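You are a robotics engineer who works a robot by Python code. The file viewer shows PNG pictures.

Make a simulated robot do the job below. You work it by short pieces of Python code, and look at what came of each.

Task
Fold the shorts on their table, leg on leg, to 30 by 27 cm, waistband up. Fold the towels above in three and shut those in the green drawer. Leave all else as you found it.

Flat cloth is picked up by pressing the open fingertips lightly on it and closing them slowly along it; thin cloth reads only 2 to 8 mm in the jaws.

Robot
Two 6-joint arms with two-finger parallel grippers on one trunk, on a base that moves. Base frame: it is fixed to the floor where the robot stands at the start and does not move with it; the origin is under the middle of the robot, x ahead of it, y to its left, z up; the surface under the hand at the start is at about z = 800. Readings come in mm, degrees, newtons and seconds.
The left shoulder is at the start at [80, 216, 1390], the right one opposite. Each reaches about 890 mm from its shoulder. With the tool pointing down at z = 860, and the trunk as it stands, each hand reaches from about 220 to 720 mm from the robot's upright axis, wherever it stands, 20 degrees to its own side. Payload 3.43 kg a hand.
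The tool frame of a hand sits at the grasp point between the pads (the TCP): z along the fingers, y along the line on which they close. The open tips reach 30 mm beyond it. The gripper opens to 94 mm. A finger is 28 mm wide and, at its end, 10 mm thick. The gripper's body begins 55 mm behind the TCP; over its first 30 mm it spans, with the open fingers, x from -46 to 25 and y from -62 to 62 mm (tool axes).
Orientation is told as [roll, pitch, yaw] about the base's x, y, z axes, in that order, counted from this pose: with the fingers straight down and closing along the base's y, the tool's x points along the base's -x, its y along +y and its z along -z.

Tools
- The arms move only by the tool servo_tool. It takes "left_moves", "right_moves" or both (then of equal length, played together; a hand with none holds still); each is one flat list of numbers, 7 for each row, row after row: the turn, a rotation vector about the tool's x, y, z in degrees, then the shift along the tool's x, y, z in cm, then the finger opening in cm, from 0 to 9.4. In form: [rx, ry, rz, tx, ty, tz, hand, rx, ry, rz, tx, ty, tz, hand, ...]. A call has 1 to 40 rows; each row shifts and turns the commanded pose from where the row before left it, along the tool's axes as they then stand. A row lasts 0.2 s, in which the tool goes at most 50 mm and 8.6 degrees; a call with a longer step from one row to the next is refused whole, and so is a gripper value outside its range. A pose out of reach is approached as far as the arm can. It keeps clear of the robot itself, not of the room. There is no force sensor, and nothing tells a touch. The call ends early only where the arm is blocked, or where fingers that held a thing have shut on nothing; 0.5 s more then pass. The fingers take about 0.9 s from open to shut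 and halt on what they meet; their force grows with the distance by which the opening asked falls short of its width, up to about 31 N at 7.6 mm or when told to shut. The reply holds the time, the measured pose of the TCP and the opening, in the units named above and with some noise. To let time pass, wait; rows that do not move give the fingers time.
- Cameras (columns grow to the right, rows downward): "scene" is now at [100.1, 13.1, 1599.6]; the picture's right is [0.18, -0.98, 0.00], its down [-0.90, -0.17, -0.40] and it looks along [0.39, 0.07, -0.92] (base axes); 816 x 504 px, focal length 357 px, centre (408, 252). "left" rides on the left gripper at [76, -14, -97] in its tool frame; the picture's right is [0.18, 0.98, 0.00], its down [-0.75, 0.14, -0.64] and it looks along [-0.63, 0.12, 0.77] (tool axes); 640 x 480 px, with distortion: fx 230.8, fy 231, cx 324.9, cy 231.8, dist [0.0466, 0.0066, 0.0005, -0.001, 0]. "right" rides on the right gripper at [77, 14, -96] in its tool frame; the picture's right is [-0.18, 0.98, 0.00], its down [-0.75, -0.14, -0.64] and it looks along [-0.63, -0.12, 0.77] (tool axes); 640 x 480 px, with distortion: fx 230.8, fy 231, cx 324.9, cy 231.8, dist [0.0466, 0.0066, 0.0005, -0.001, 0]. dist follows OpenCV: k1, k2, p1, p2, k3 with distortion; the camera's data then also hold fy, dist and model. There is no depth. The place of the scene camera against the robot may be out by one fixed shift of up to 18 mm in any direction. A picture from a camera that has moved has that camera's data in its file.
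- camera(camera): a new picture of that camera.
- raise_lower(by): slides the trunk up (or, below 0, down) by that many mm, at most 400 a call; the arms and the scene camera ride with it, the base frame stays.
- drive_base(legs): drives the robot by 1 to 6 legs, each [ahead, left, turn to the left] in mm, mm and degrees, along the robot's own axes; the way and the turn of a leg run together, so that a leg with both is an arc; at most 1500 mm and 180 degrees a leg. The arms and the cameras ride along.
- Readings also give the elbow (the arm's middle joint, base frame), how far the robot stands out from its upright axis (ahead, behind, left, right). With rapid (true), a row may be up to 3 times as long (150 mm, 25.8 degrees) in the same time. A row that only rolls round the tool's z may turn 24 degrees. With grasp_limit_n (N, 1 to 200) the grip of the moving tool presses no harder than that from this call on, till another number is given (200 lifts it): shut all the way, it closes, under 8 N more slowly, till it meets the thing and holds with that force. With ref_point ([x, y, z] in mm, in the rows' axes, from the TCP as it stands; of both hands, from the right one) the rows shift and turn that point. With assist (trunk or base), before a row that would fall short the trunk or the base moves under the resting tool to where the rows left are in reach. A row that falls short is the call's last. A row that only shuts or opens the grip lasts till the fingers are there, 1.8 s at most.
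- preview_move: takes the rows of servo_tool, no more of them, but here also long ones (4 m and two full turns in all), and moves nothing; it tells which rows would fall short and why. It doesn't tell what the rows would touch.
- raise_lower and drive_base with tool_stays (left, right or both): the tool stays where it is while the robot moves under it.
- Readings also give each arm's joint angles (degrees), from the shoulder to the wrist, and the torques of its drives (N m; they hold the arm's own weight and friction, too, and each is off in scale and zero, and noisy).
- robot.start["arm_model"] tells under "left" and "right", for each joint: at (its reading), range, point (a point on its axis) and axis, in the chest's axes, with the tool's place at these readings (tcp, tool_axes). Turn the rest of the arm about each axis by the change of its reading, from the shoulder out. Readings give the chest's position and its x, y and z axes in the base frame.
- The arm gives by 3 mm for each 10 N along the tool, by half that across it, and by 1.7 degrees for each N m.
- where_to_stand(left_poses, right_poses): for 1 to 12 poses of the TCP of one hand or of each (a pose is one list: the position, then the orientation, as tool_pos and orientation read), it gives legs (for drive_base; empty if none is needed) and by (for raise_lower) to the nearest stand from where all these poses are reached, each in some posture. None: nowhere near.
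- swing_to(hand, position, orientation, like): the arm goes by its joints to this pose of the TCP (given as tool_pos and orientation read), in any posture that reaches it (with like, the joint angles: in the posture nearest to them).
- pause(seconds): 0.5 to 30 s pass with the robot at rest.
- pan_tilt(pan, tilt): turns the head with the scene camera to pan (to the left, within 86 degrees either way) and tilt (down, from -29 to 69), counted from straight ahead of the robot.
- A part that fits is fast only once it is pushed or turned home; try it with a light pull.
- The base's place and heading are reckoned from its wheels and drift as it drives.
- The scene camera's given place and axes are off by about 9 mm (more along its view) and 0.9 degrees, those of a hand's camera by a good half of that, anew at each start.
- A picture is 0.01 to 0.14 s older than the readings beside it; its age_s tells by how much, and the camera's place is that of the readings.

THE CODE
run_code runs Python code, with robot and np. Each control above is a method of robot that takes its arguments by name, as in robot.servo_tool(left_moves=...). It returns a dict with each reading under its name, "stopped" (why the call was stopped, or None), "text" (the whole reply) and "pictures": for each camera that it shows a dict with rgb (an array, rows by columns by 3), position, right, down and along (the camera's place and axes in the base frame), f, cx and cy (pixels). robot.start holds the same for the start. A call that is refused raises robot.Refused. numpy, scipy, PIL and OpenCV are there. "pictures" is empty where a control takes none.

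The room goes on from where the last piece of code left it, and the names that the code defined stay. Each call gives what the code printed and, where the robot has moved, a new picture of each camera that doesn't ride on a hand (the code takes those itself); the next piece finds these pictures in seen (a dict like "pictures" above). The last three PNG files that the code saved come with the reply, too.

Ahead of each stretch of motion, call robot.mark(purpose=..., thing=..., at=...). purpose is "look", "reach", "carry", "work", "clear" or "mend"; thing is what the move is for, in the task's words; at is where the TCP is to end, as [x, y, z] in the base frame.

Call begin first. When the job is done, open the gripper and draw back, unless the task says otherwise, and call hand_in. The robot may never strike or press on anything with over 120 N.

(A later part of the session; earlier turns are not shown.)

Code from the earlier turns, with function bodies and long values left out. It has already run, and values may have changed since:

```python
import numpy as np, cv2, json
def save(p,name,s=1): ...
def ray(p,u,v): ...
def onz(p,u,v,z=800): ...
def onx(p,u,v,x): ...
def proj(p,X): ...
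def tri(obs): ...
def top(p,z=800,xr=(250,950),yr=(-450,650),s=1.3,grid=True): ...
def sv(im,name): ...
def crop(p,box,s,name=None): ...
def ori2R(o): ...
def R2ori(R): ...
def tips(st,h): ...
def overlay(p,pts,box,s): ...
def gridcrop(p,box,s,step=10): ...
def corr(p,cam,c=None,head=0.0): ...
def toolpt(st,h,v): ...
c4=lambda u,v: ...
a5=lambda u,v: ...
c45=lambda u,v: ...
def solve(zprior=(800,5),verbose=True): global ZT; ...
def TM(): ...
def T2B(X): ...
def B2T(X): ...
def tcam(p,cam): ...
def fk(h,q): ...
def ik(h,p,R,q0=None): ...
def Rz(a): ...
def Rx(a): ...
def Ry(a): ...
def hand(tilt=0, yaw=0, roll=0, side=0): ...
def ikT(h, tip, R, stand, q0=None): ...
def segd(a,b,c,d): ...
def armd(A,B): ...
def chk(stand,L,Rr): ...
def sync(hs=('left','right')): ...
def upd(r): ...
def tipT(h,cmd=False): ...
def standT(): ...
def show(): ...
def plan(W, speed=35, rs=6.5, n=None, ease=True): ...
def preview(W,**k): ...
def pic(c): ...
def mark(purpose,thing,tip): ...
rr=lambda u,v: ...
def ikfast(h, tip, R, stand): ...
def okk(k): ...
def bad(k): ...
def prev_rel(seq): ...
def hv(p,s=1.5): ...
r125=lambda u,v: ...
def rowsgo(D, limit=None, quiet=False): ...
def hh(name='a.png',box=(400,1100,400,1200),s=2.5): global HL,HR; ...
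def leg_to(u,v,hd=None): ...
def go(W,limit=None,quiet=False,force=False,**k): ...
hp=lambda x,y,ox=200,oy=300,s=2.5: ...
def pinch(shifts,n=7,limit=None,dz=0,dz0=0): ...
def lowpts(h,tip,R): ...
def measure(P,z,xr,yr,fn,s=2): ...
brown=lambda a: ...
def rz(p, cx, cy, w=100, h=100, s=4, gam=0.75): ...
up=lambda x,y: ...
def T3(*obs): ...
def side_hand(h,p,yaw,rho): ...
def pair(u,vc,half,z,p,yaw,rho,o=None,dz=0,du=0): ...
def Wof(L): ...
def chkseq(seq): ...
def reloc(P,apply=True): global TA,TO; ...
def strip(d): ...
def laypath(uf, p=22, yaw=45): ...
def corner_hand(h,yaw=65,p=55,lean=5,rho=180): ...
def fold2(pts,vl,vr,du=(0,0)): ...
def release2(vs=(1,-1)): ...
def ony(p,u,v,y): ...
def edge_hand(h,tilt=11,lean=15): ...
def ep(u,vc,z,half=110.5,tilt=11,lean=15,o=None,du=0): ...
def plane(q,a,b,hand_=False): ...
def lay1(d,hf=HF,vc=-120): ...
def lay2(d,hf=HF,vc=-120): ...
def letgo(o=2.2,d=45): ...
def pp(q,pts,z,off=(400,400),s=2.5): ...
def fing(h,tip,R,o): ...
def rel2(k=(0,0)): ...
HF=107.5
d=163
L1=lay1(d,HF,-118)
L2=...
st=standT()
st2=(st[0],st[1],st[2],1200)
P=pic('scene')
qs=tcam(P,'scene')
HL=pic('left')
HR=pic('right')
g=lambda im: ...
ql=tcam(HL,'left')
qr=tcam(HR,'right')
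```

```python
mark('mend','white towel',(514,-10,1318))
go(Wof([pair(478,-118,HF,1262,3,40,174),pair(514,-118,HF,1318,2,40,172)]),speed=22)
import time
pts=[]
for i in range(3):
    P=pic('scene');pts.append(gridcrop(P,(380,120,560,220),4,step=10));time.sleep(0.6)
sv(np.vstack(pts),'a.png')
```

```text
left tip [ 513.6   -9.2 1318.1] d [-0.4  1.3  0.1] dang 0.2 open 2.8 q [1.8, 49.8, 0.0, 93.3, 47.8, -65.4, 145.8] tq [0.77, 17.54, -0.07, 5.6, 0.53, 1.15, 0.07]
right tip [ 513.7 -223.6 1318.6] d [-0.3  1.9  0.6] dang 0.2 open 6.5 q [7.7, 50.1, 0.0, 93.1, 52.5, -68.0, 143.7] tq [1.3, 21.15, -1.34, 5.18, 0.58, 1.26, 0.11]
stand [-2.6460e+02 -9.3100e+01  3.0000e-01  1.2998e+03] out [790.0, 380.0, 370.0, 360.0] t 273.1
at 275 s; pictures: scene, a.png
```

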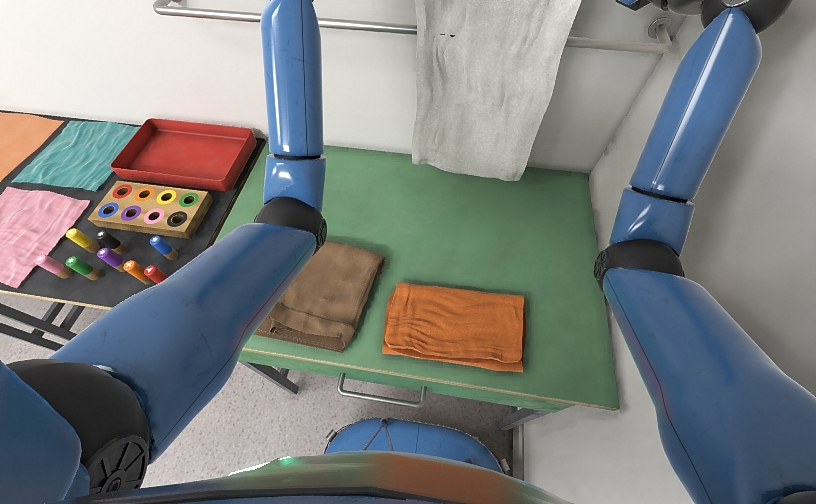

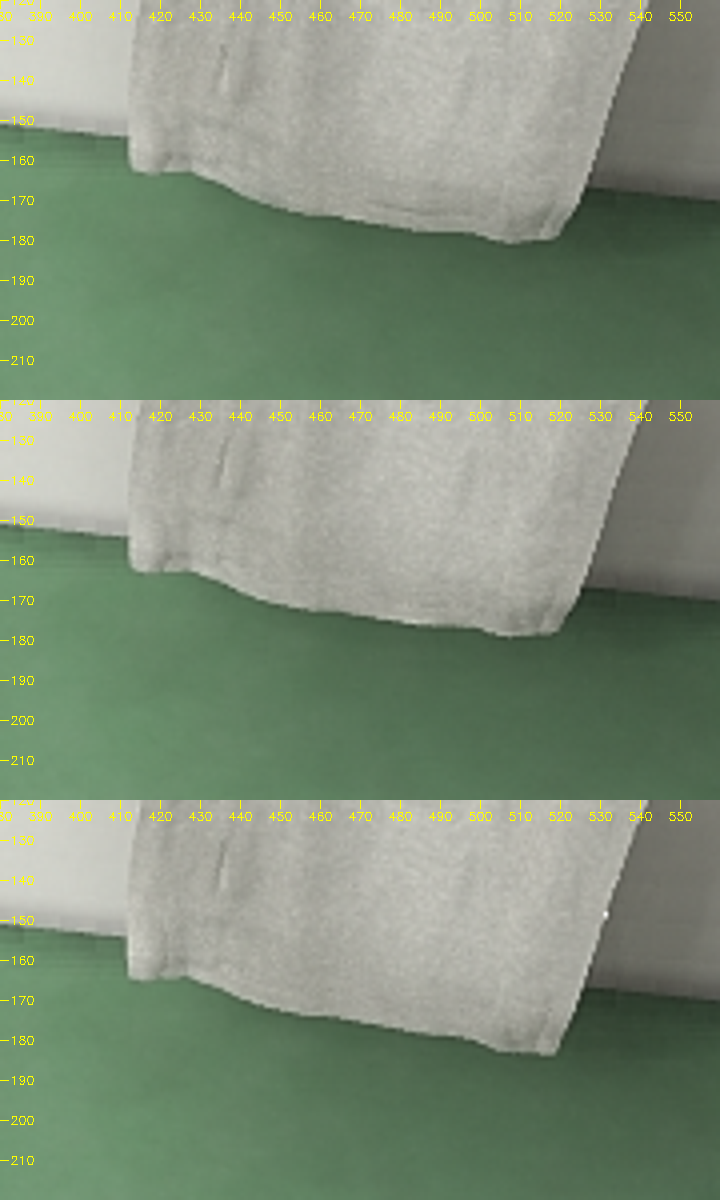

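```python
P=pic('scene');qs=tcam(P,'scene')
for a,b in[((400,173),(412,163.5)),((460,183),(466,174.5)),((521,193),(519,181))]:
    print([ (du,(onx(qs,*a,423.5+du)[2]-1385).round(),(onx(qs,*b,513.7+du)[2]-1318).round()) for du in(-20,-10,0,10)], onx(qs,*a,423)[1].round(),onx(qs,*b,513)[1].round())
sv(gridcrop(P,(380,0,600,220),4,step=20),'a.png')
```

```text
[(-20, np.float64(-459.0), np.float64(-450.0)), (-10, np.float64(-469.0), np.float64(-460.0)), (0, np.float64(-480.0), np.float64(-470.0)), (10, np.float64(-491.0), np.float64(-480.0))] 32.0 17.0
[(-20, np.float64(-469.0), np.float64(-467.0)), (-10, np.float64(-479.0), np.float64(-477.0)), (0, np.float64(-490.0), np.float64(-487.0)), (10, np.float64(-501.0), np.float64(-498.0))] -109.0 -125.0
[(-20, np.float64(-478.0), np.float64(-468.0)), (-10, np.float64(-489.0), np.float64(-479.0)), (0, np.float64(-500.0), np.float64(-489.0)), (10, np.float64(-511.0), np.float64(-500.0))] -250.0 -261.0
at 277 s; pictures: a.png
```

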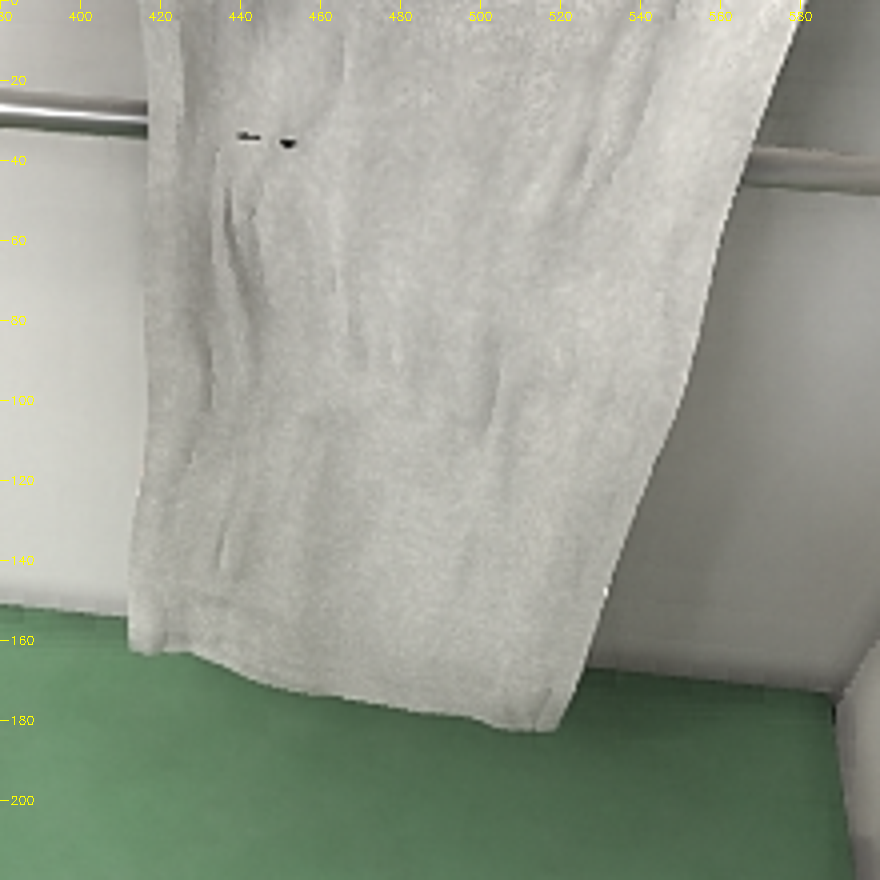

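```python
mark('work','white towel',(208,-10,970))
go(Wof([pair(500,-118,HF,1298,2,40,172),pair(474,-118,HF,1276,2,40,173),pair(456,-118,HF,1256,3,40,174),pair(448,-118,HF,1215,4,40,175)]),speed=20)
P=pic('scene');sv(gridcrop(P,(380,100,560,220),6,step=10),'a.png')
```

```text
left tip [ 447.2   -9.1 1215.4] d [-0.8  1.4  0.4] dang 0.2 open 2.8 q [2.0, 31.9, 0.0, 108.4, 47.8, -65.4, 146.4] tq [0.67, 14.86, -0.16, 5.43, 0.54, 1.04, 0.07]
right tip [ 447.8 -223.8 1215.7] d [-0.2  1.7  0.7] dang 0.1 open 6.5 q [8.7, 32.1, 0.0, 108.0, 53.4, -68.2, 143.8] tq [1.21, 18.29, -1.26, 5.22, 0.58, 1.15, 0.19]
stand [-2.6450e+02 -9.3100e+01  3.0000e-01  1.2998e+03] out [720.0, 380.0, 370.0, 360.0] t 278.9
at 279 s; pictures: scene, a.png
```

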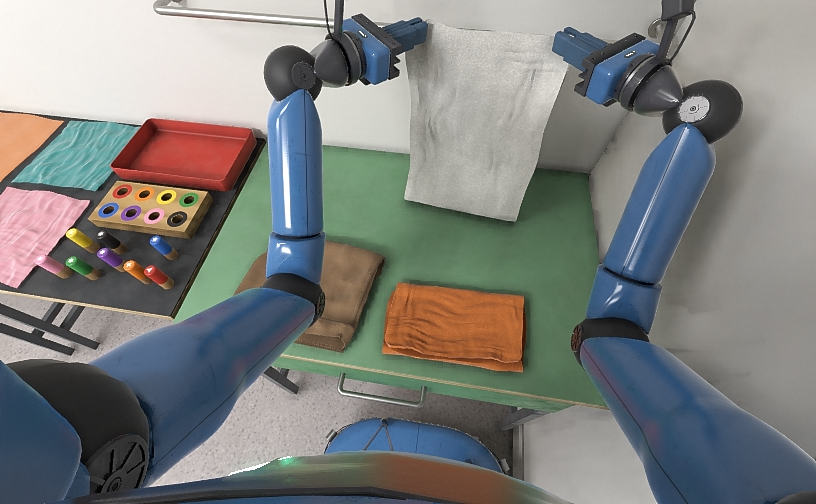

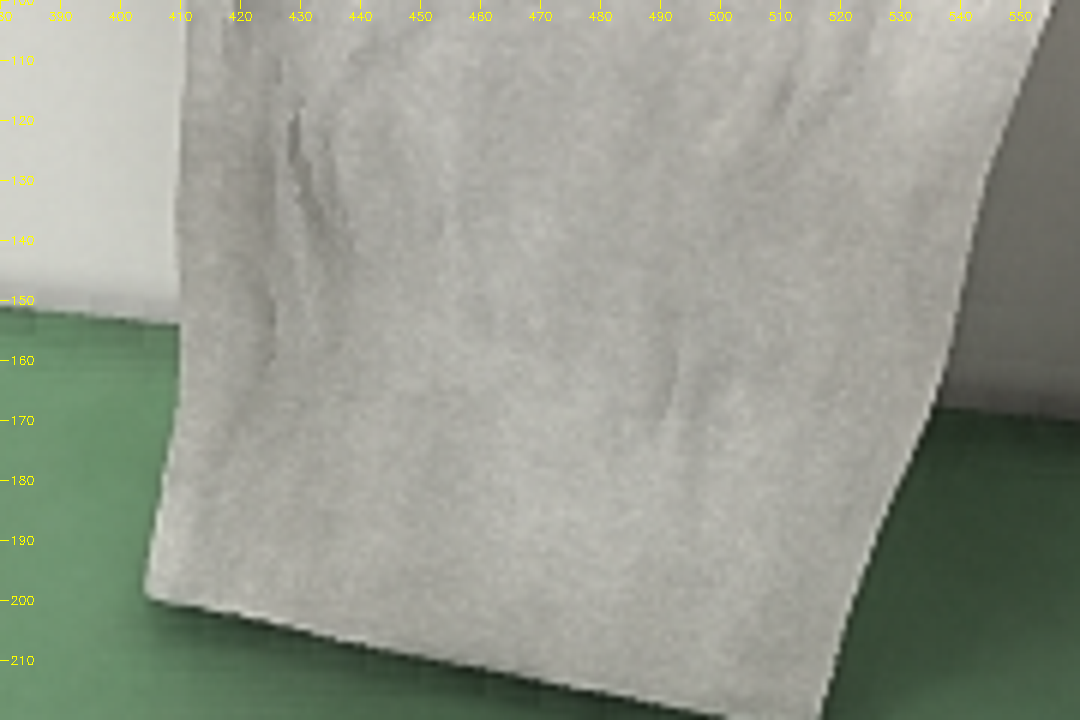

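```python
P=pic('scene');qs=tcam(P,'scene')
ims=[pic('scene')['rgb'].astype(float) for i in range(6)];M=dict(P);M['rgb']=np.mean(ims,0).astype(np.uint8)
E=dict(P);E['rgb']=np.clip((np.mean(ims,0)-60)*1.9,0,255).astype(np.uint8)
sv(gridcrop(E,(390,130,550,235),9,step=10),'a.png')
sv(top(tcam(M,'scene'),z=803,xr=(300,800),yr=(-400,160),s=2),'b.png')
```

```text
at 281 s; pictures: a.png, b.png
```

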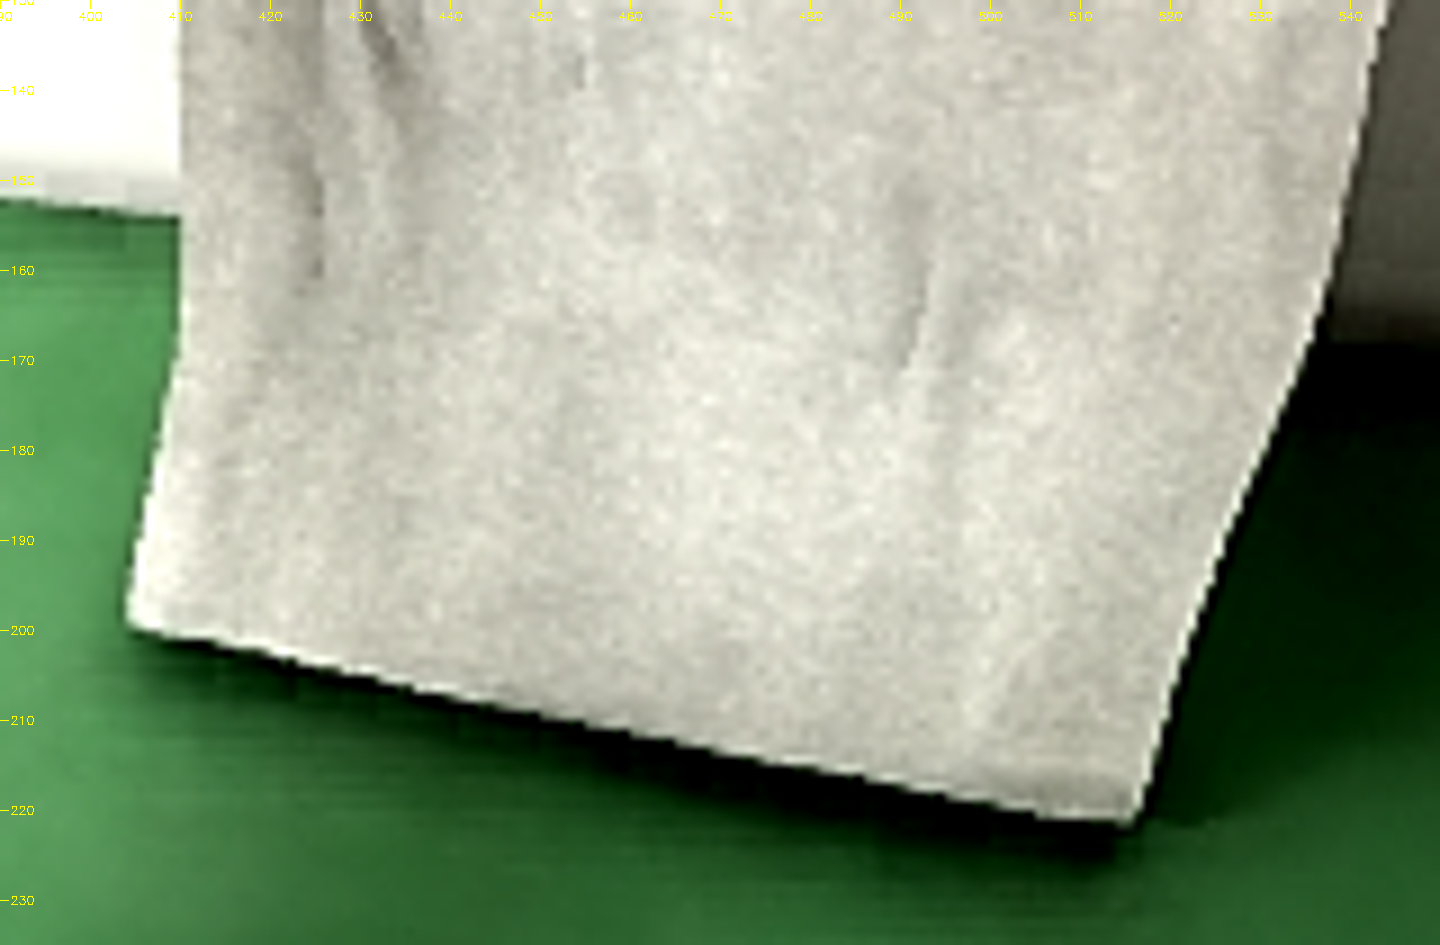

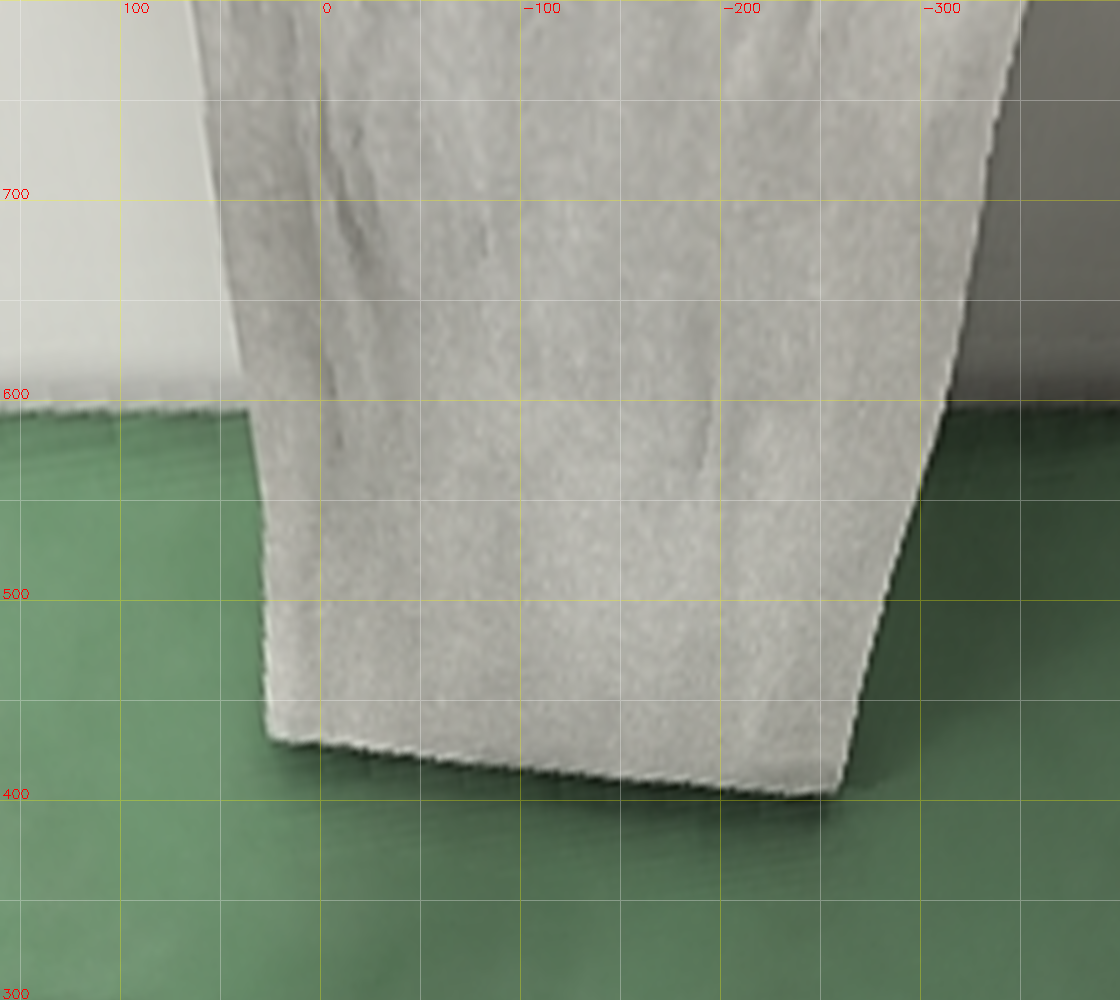

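```python
go(Wof([pair(503,-118,HF,1226,4,40,175)]),speed=16)
P=pic('scene');a=top(tcam(P,'scene'),z=803,xr=(300,800),yr=(-400,160),s=1.6)
sv(a,'b.png')
```

```text
left tip [ 502.7   -9.6 1226.3] d [-0.3  0.9  0.3] dang 0.3 open 2.8 q [1.7, 39.6, 0.0, 95.5, 49.4, -61.8, 142.2] tq [0.64, 16.2, 0.03, 6.22, 0.62, 1.07, 0.12]
right tip [ 502.8 -223.9 1226.3] d [-0.2  1.6  0.3] dang 0.1 open 6.5 q [7.9, 39.7, 0.0, 95.3, 54.4, -64.7, 139.7] tq [1.43, 19.52, -1.31, 5.98, 0.6, 1.18, 0.17]
stand [-2.6450e+02 -9.3100e+01  3.0000e-01  1.2998e+03] out [780.0, 380.0, 370.0, 360.0] t 282.2
at 283 s; pictures: scene, b.png
```

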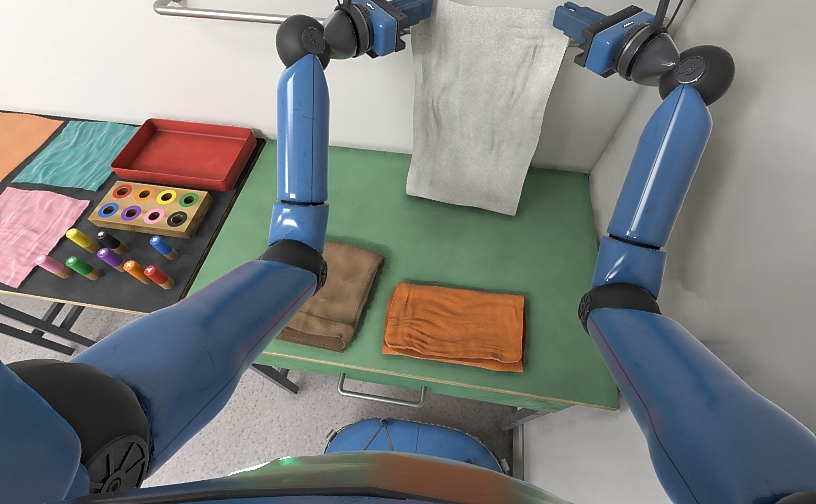

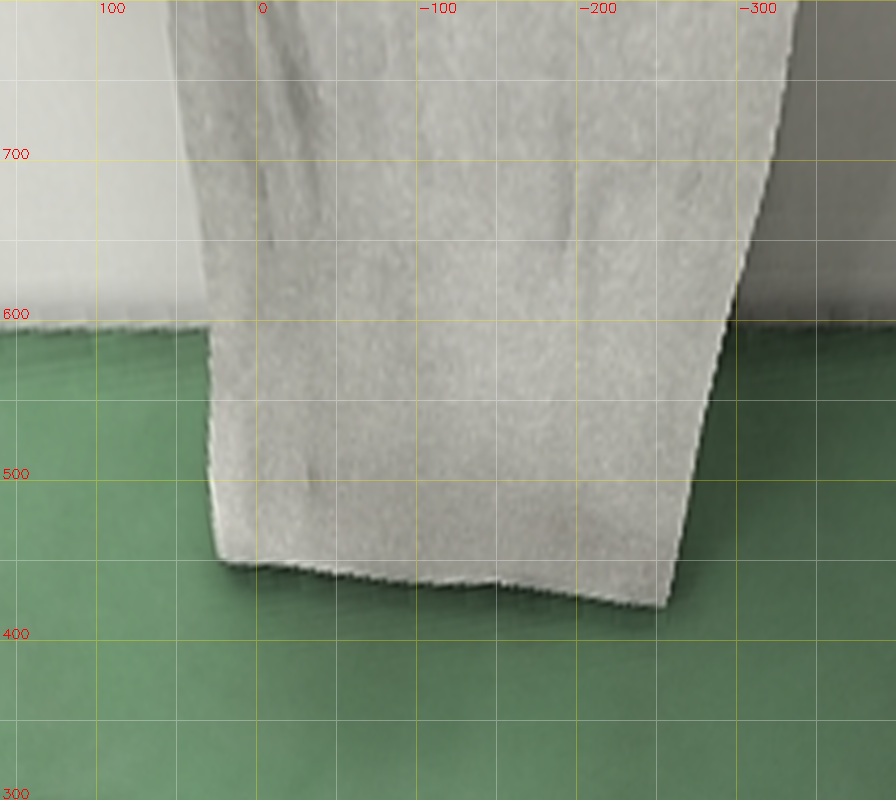

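```python
mark('work','white towel',(190,-10,1010))
go(Wof([pair(430,-118,HF,1212,5,40,176),pair(305,-118,HF,1128,10,41,178),pair(225,-118,HF,1048,17,43,180),pair(190,-118,HF,1012,23,44,180)]),speed=28)
P=pic('scene');sv(top(tcam(P,'scene'),z=805,xr=(0,620),yr=(-420,200),s=1.6),'b.png')
hh('a.png',box=(0,1600,0,1200),s=1.5)
```

```text
left tip [ 189.2   -9.2 1012.3] d [-0.8  1.3  0.3] dang 0.2 open 2.8 q [4.4, -14.2, 0.0, 141.8, 45.7, -76.0, 142.1] tq [1.38, 0.93, 0.22, 6.52, 0.58, 0.86, 0.05]
right tip [ 189.9 -224.2 1012. ] d [-0.1  1.3 -0. ] dang 0.3 open 6.5 q [17.3, -13.1, 0.0, 140.9, 54.1, -83.4, 135.6] tq [1.55, 5.08, -1.37, 5.68, 0.65, 0.93, 0.17]
stand [-2.6450e+02 -9.3100e+01  3.0000e-01  1.2998e+03] out [470.0, 380.0, 370.0, 360.0] t 286.5
at 287 s; pictures: scene, b.png, a.png
```

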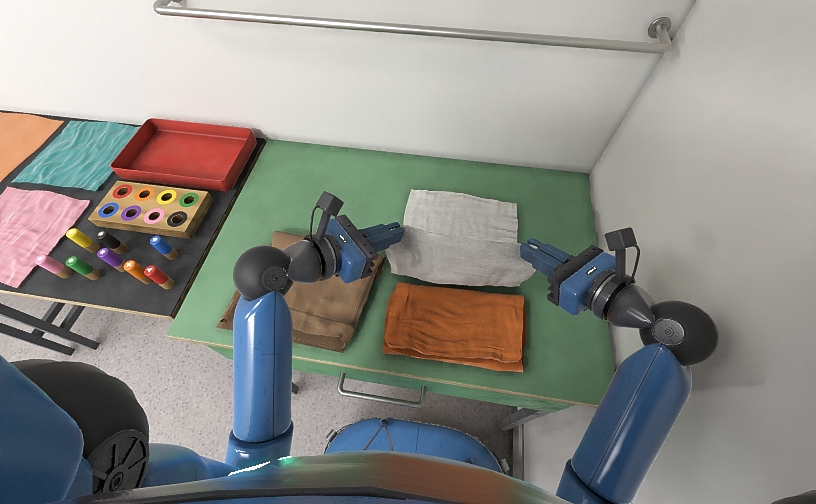

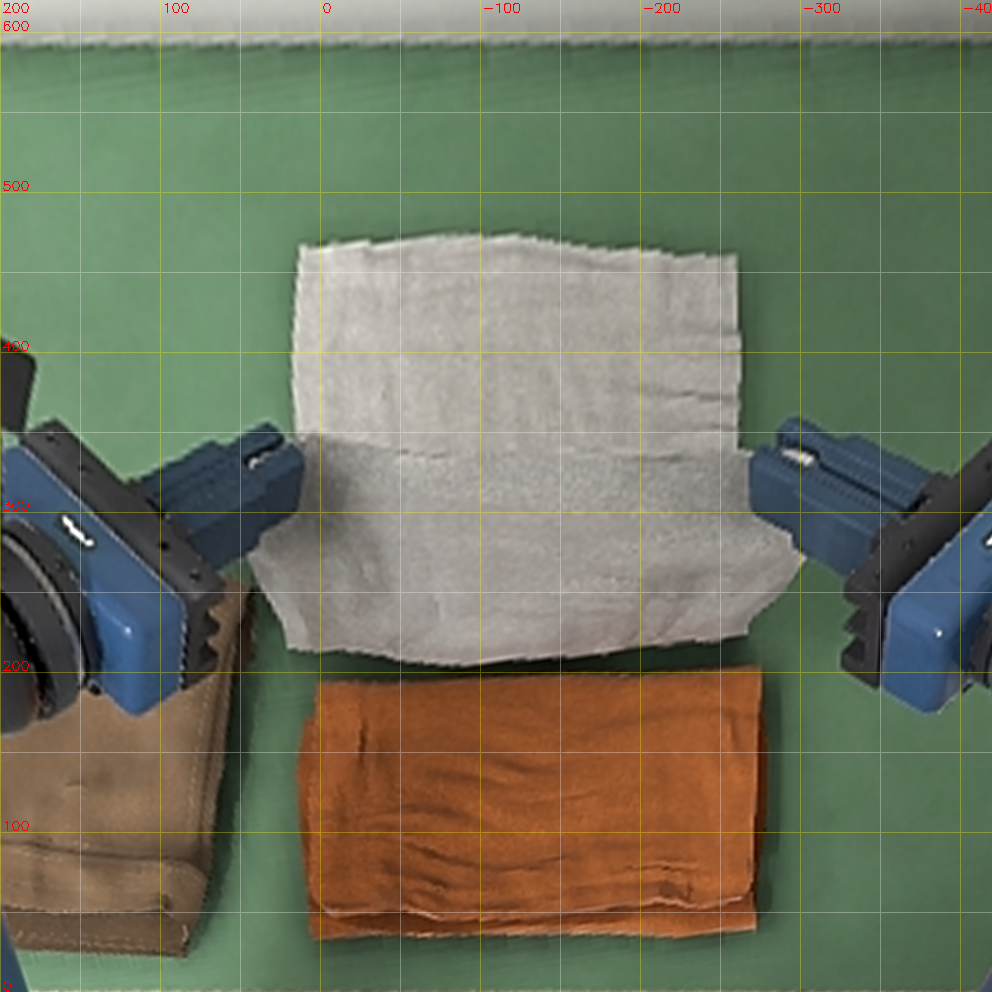

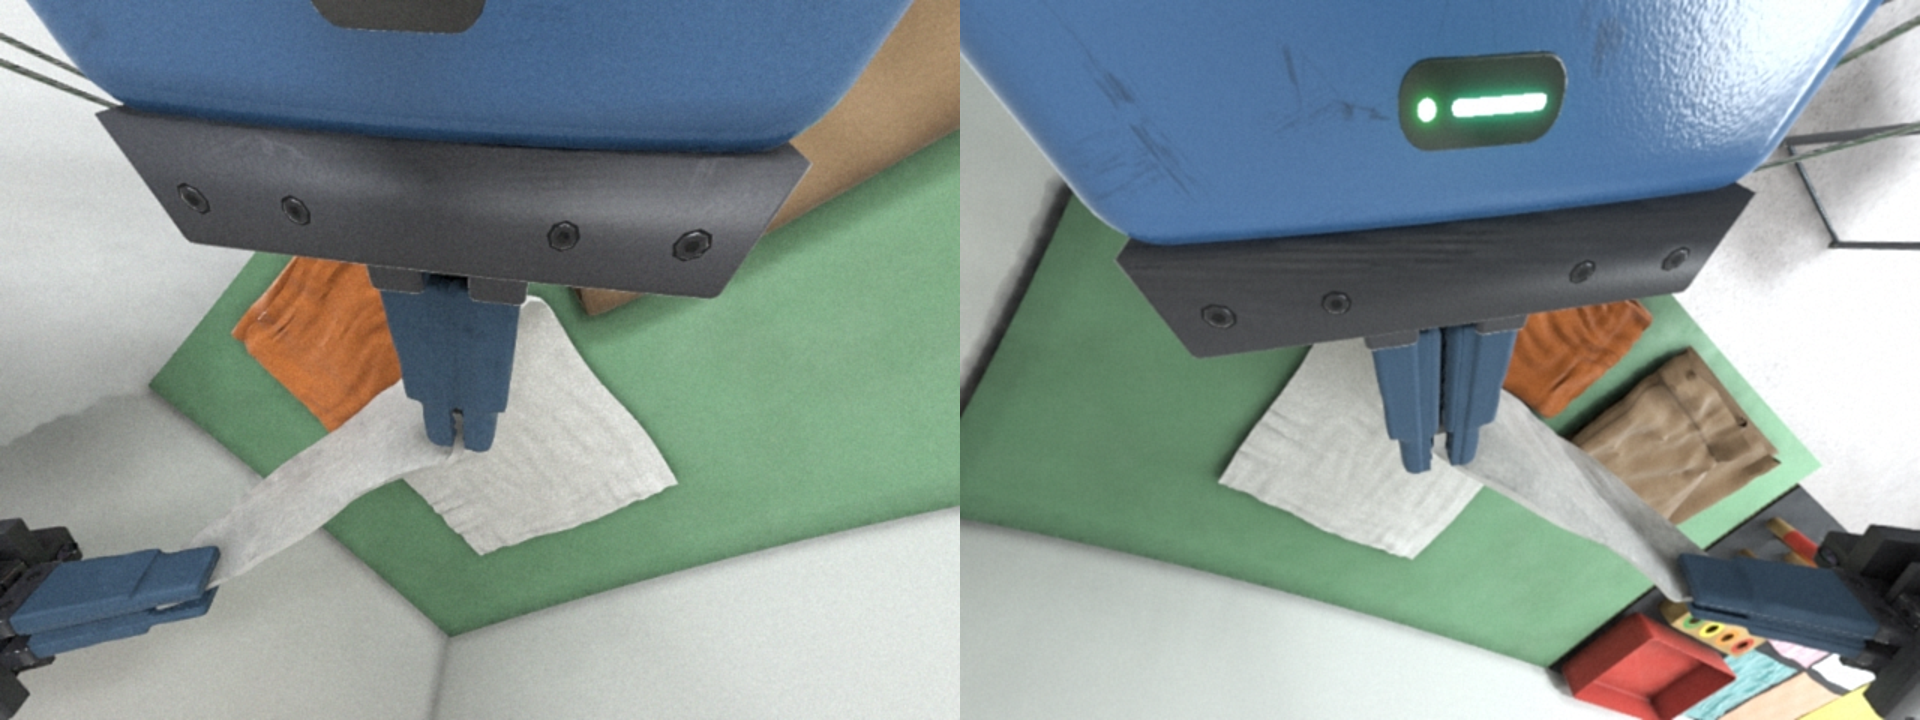

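```python
L=[pair(160,-119,HF,984,27,45,180),pair(142,-120,HF,955,31,46,181),pair(148,-121,HF,932,33,48,187),pair(205,-122,HF,902,38,57,210),pair(265,-122,HF,846,45,68,230),pair(272,-122,HF,831,48,70,232)]
mark('work','white towel',(272,-15,831))
go(Wof(L),speed=24)
P=pic('scene');sv(top(tcam(P,'scene'),z=812,xr=(0,620),yr=(-420,200),s=1.6),'b.png')
hh('a.png',box=(0,1600,0,1200),s=1.5)
```

```text
left tip [272.5 -13.  830.9] d [ 0.5  1.5 -0.1] dang 0.3 open 2.8 q [1.4, 8.7, 0.0, 98.3, 39.8, -91.1, 166.7] tq [0.94, 8.36, 0.11, 6.94, 0.69, 0.34, 0.05]
right tip [ 272.5 -228.2  831.2] d [0.5 1.3 0.2] dang 0.3 open 6.5 q [9.9, 8.9, 0.0, 98.4, 41.2, -95.8, 161.0] tq [0.78, 11.56, -1.38, 6.45, 0.64, 0.41, 0.13]
stand [-2.6460e+02 -9.3100e+01  3.0000e-01  1.2998e+03] out [600.0, 380.0, 370.0, 360.0] t 290.4
at 290 s; pictures: scene, b.png, a.png
```

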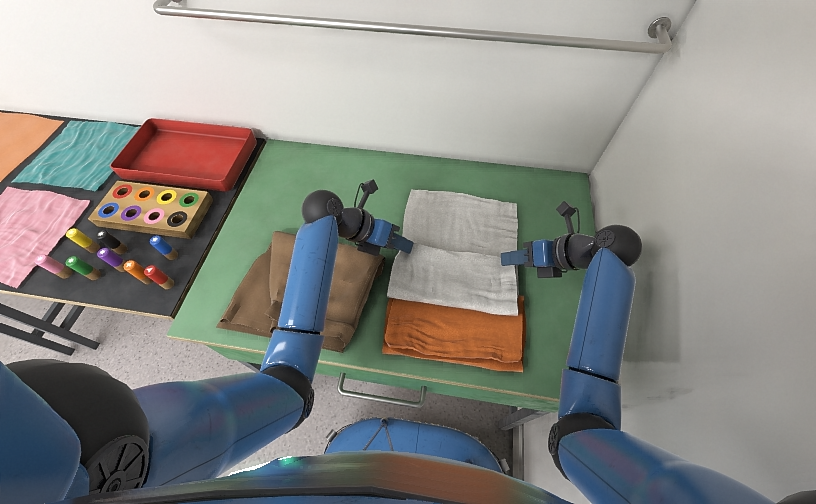

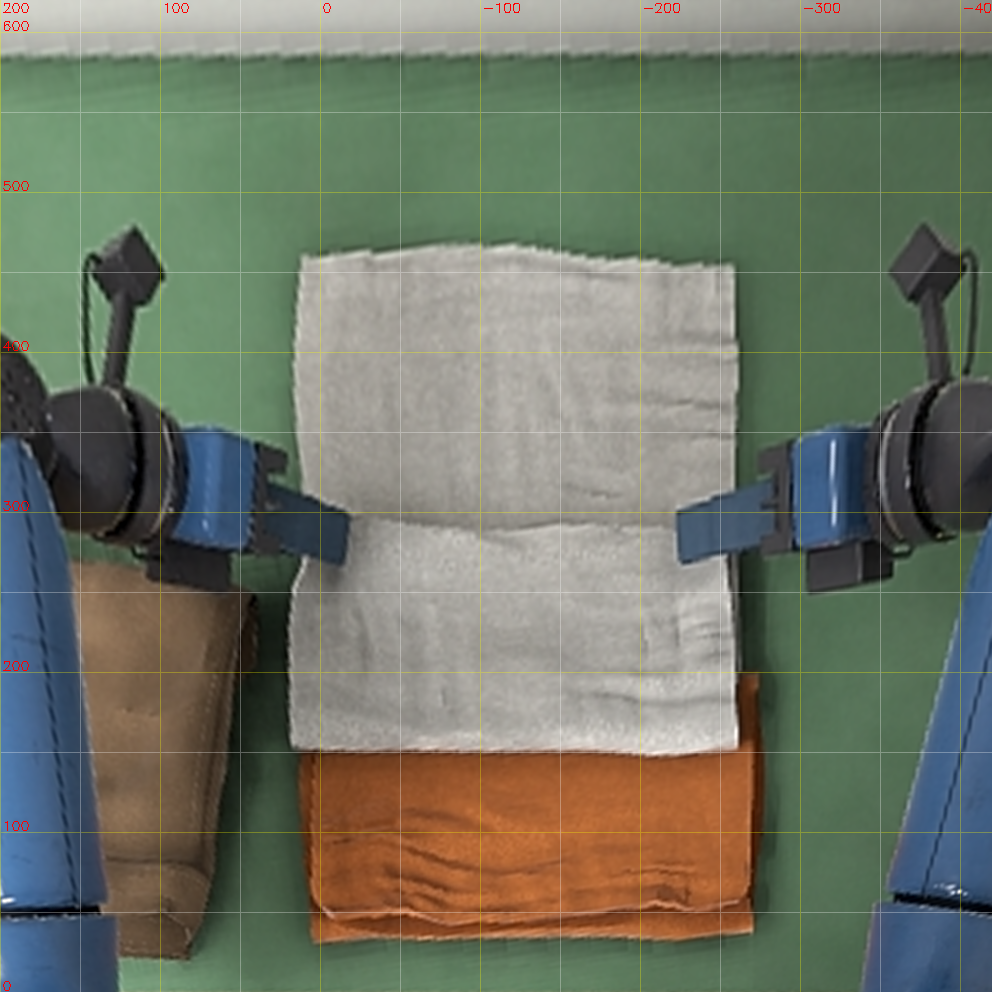

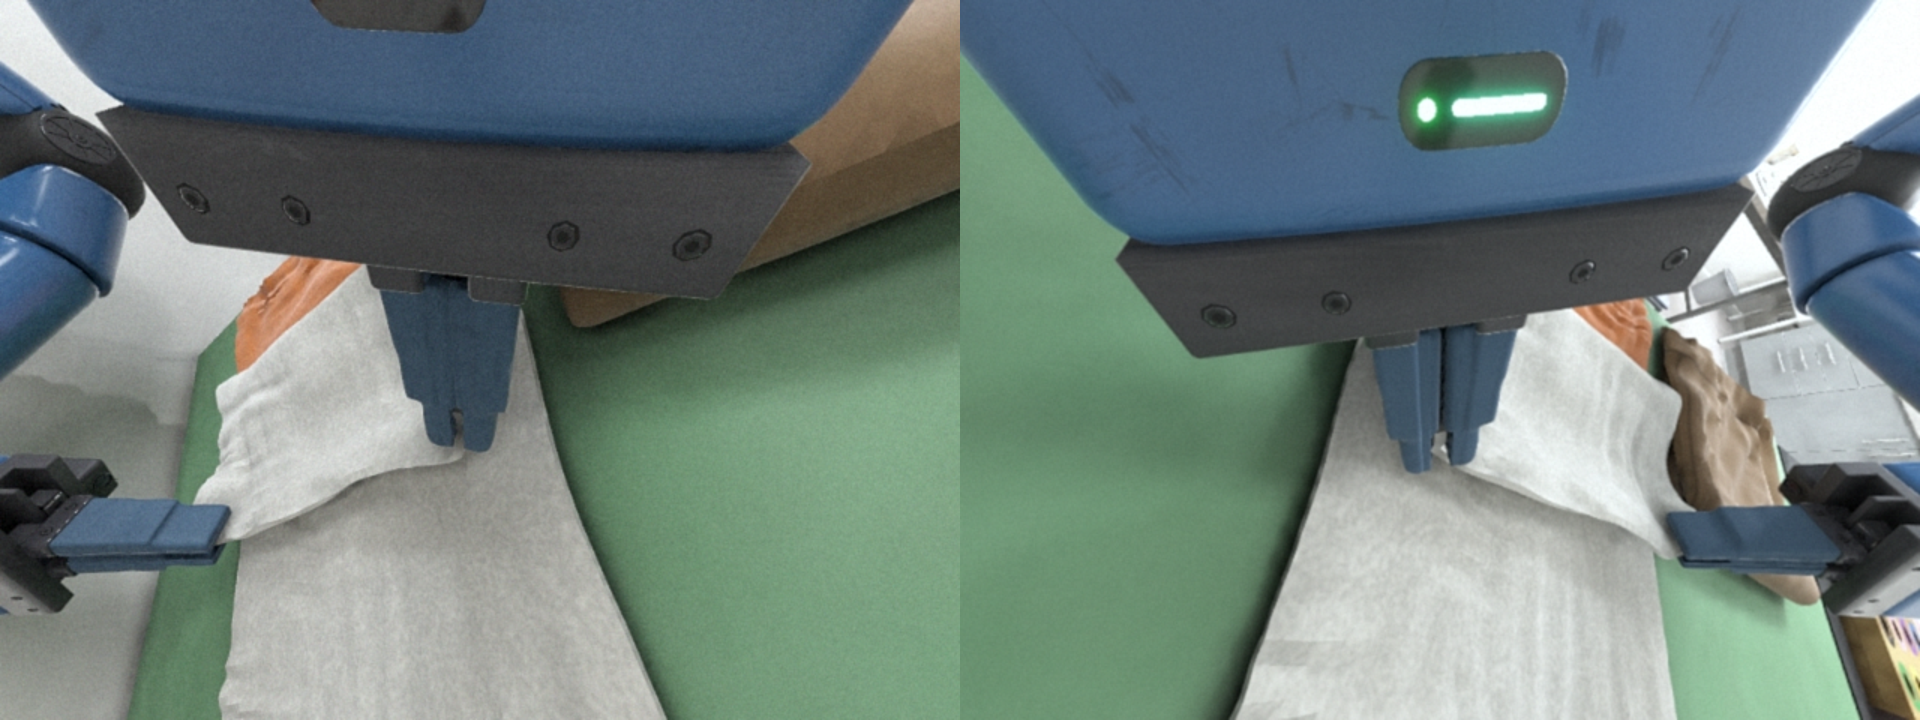

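```python
mark('reach','white towel',(458,-21,811))
letgo(d=42)
YW=60
go({'left':[((365,10,884),corner_hand('left',YW+3,rho=200),3.4),((454,-17,842),corner_hand('left',YW),4.2)],'right':[((365,-248,884),corner_hand('right',YW+3,rho=200),3.4),((450,-231,842),corner_hand('right',YW),4.2)]},speed=32)
hh('a.png',box=(400,1000,400,1200),s=2.5)
P=pic('scene');sv(top(tcam(P,'scene'),z=808,xr=(0,620),yr=(-420,200),s=1.6),'b.png')
```

```text
left tip [261.9  12.9 864.3] d [-0.5  1.   0.1] dang 0.2 open 22.0 q [5.0, 8.6, 0.0, 104.9, 40.7, -98.2, 168.2] tq [0.33, 8.99, -0.11, 6.17, 0.85, 0.26, -0.03]
right tip [ 262.  -254.5  864.7] d [-0.4  1.4  0.5] dang 0.4 open 22.3 q [13.8, 9.4, 0.0, 103.9, 42.8, -102.7, 162.3] tq [1.18, 12.39, -1.36, 5.78, 0.86, 0.31, 0.07]
stand [-2.6450e+02 -9.3100e+01  3.0000e-01  1.2998e+03] out [590.0, 380.0, 370.0, 370.0] t 291.9
left tip [453.5 -16.3 842.9] d [-0.5  0.7  0.9] dang 0.1 open 41.9 q [-1.8, 41.6, 0.0, 51.6, 32.5, -79.0, 120.6] tq [0.46, 17.65, -0.03, 6.7, 0.73, 0.16, -0.02]
right tip [ 449.5 -229.4  842.6] d [-0.5  1.6  0.6] dang 0.2 open 42.5 q [4.9, 40.1, 0.0, 54.3, 33.5, -83.0, 116.2] tq [1.32, 21.73, -1.37, 6.24, 0.83, 0.37, 0.11]
stand [-2.6460e+02 -9.3100e+01  3.0000e-01  1.2998e+03] out [760.0, 380.0, 370.0, 360.0] t 294.2
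at 294 s; pictures: scene, a.png, b.png
```

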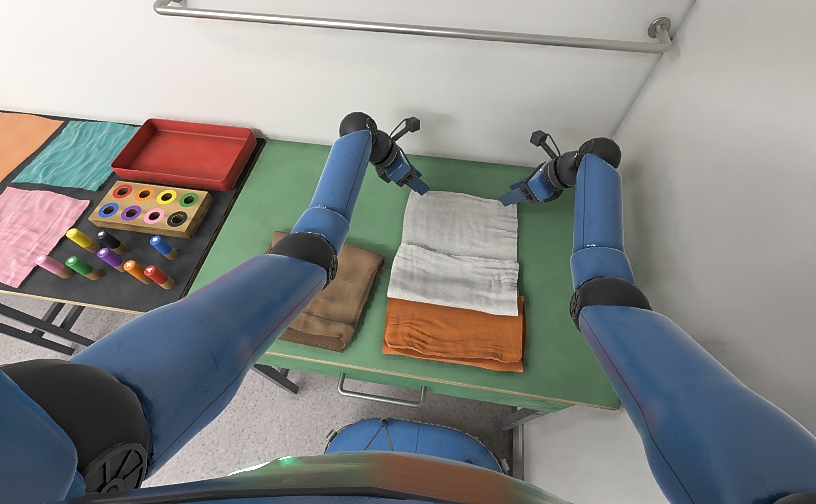

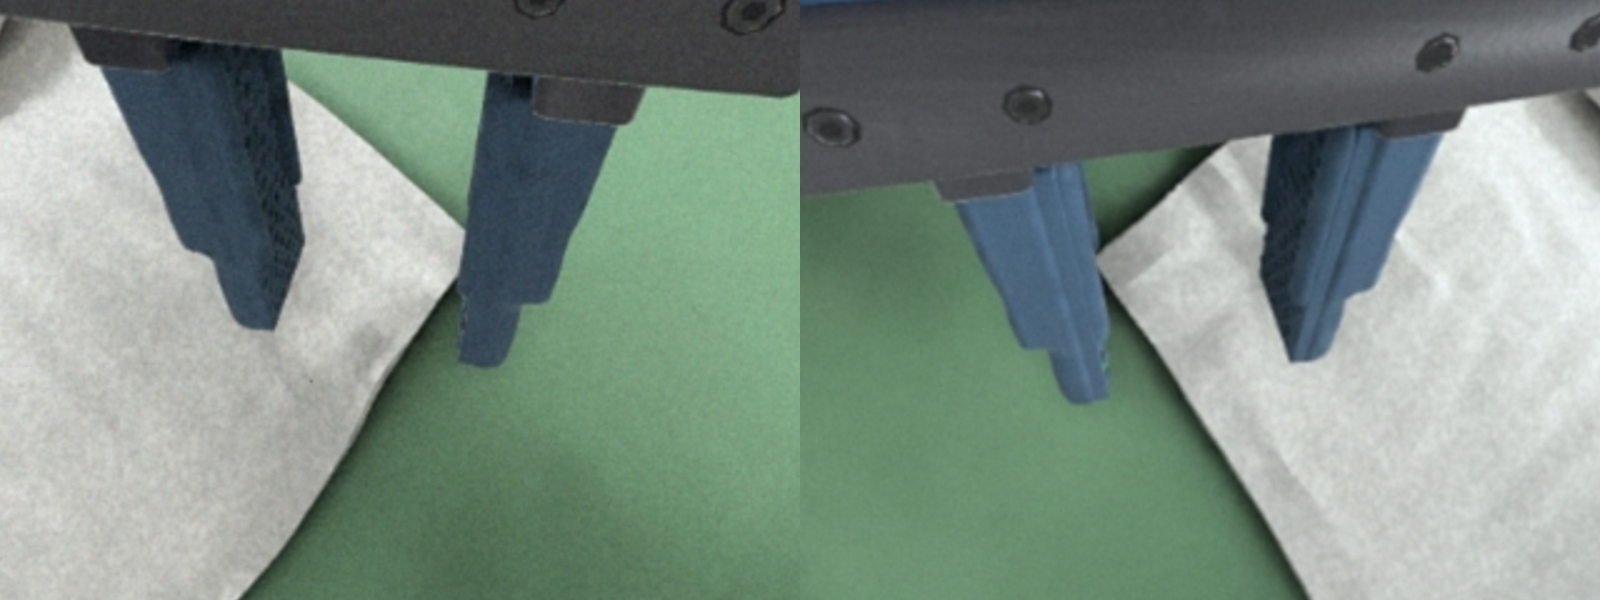

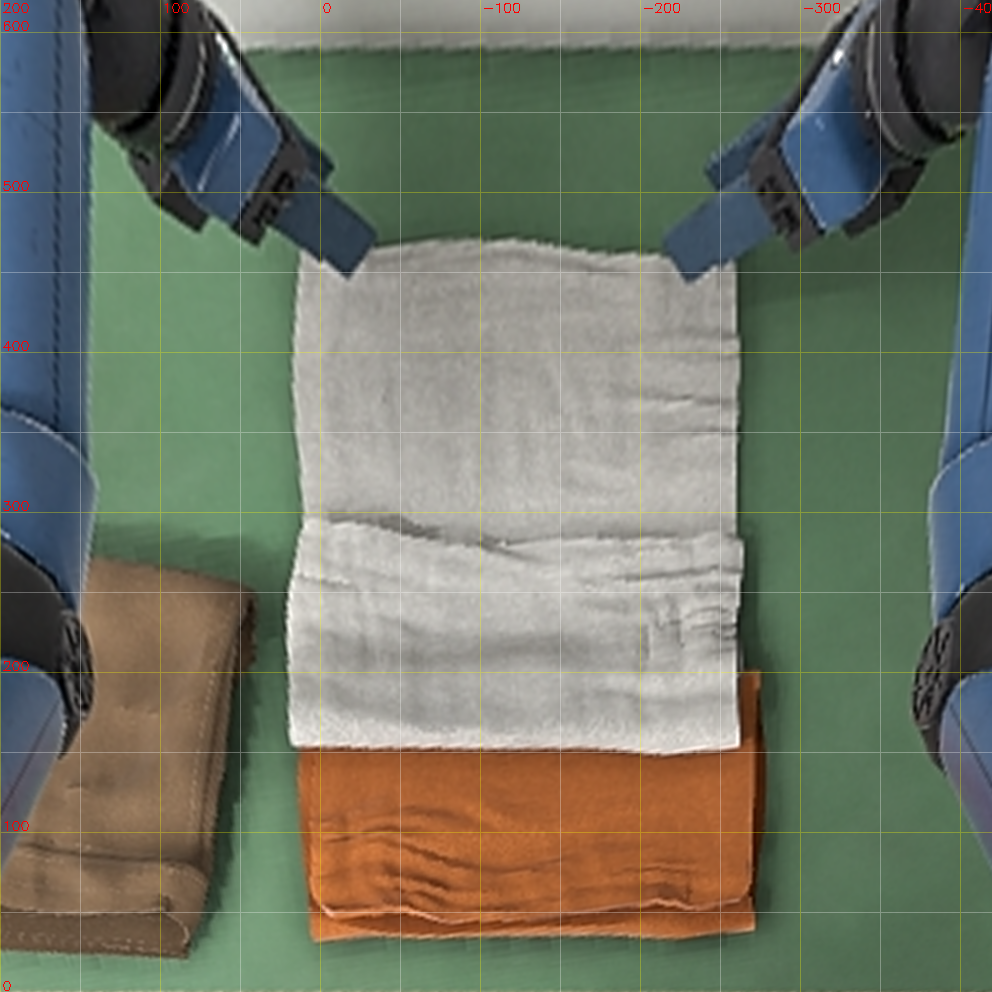

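```python
ql=tcam(HL,'left');qr=tcam(HR,'right')
Ls=pp(ql,[(380,158),(463,230)],805);Le=pp(ql,[(456,280),(420,328),(380,390)],805)
Rs=pp(qr,[(370,192),(302,252)],805);Re=pp(qr,[(305,278),(350,345),(410,440)],805)
print(Ls,Le,Rs,Re)
tl=(Le[0][0]-8,Ls[1][1]-32.5,811);tr=(np.mean([Re[0][0],Re[1][0]])-8,Rs[1][1]+32.5,811);print(tl,tr)
assert abs(tl[0]-457)<8 and abs(tr[0]-452)<8
go({'left':[(tl,corner_hand('left',YW),4.2)],'right':[(tr,corner_hand('right',YW),4.2)]},speed=22)
hh('b.png',box=(400,1000,400,1200),s=2.5)
c=np.array([-np.sin(np.radians(YW)),-np.cos(np.radians(YW)),0])
pinch({'left':13*c,'right':13*c*[1,-1,1]},n=5,dz0=-1)
hh('a.png',box=(400,1000,400,1200),s=2.5)
```

```text
[[420.9, 12.3, 805.0], [455.8, 10.2, 805.0]] [[463.5, -3.1, 805.0], [463.8, -21.4, 805.0], [465.8, -43.8, 805.0]] [[423.0, -260.7, 805.0], [451.9, -259.1, 805.0]] [[456.2, -252.2, 805.0], [458.3, -227.3, 805.0], [462.1, -192.9, 805.0]]
(455.5, -22.3, 811) (np.float64(449.25), -226.60000000000002, 811)
left tip [455.8 -21.1 811. ] d [0.3 1.2 0. ] dang 0.1 open 41.9 q [-2.2, 43.2, 0.0, 43.1, 33.4, -72.8, 117.1] tq [0.16, 17.19, -0.25, 6.65, 0.64, 0.1, 0.02]
right tip [ 449.7 -225.3  811.5] d [0.4 1.3 0.5] dang 0.2 open 42.5 q [4.5, 40.6, 0.0, 47.8, 34.0, -77.8, 113.2] tq [1.37, 20.93, -1.45, 6.76, 0.67, 0.18, 0.18]
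stand [-2.6450e+02 -9.3100e+01  3.0000e-01  1.2998e+03] out [760.0, 380.0, 370.0, 360.0] t 295.3
left tip [444.6 -27.1 811.2] d [0.3 1.7 1.2] dang 0.1 open 6.5 q [-2.9, 40.1, 0.0, 48.6, 32.9, -74.5, 119.1] tq [0.13, 15.43, -0.08, 5.68, 0.53, -0.01, 0.02]
right tip [ 438.4 -218.8  811. ] d [0.4 1.3 1. ] dang 0.4 open 5.6 q [4.0, 37.7, 0.0, 53.1, 33.7, -79.2, 115.0] tq [0.92, 20.1, -1.24, 5.79, 0.7, 0.19, 0.12]
stand [-2.6450e+02 -9.3100e+01  3.0000e-01  1.2998e+03] out [750.0, 380.0, 370.0, 360.0] t 297.1
at 297 s; pictures: scene, b.png, a.png
```

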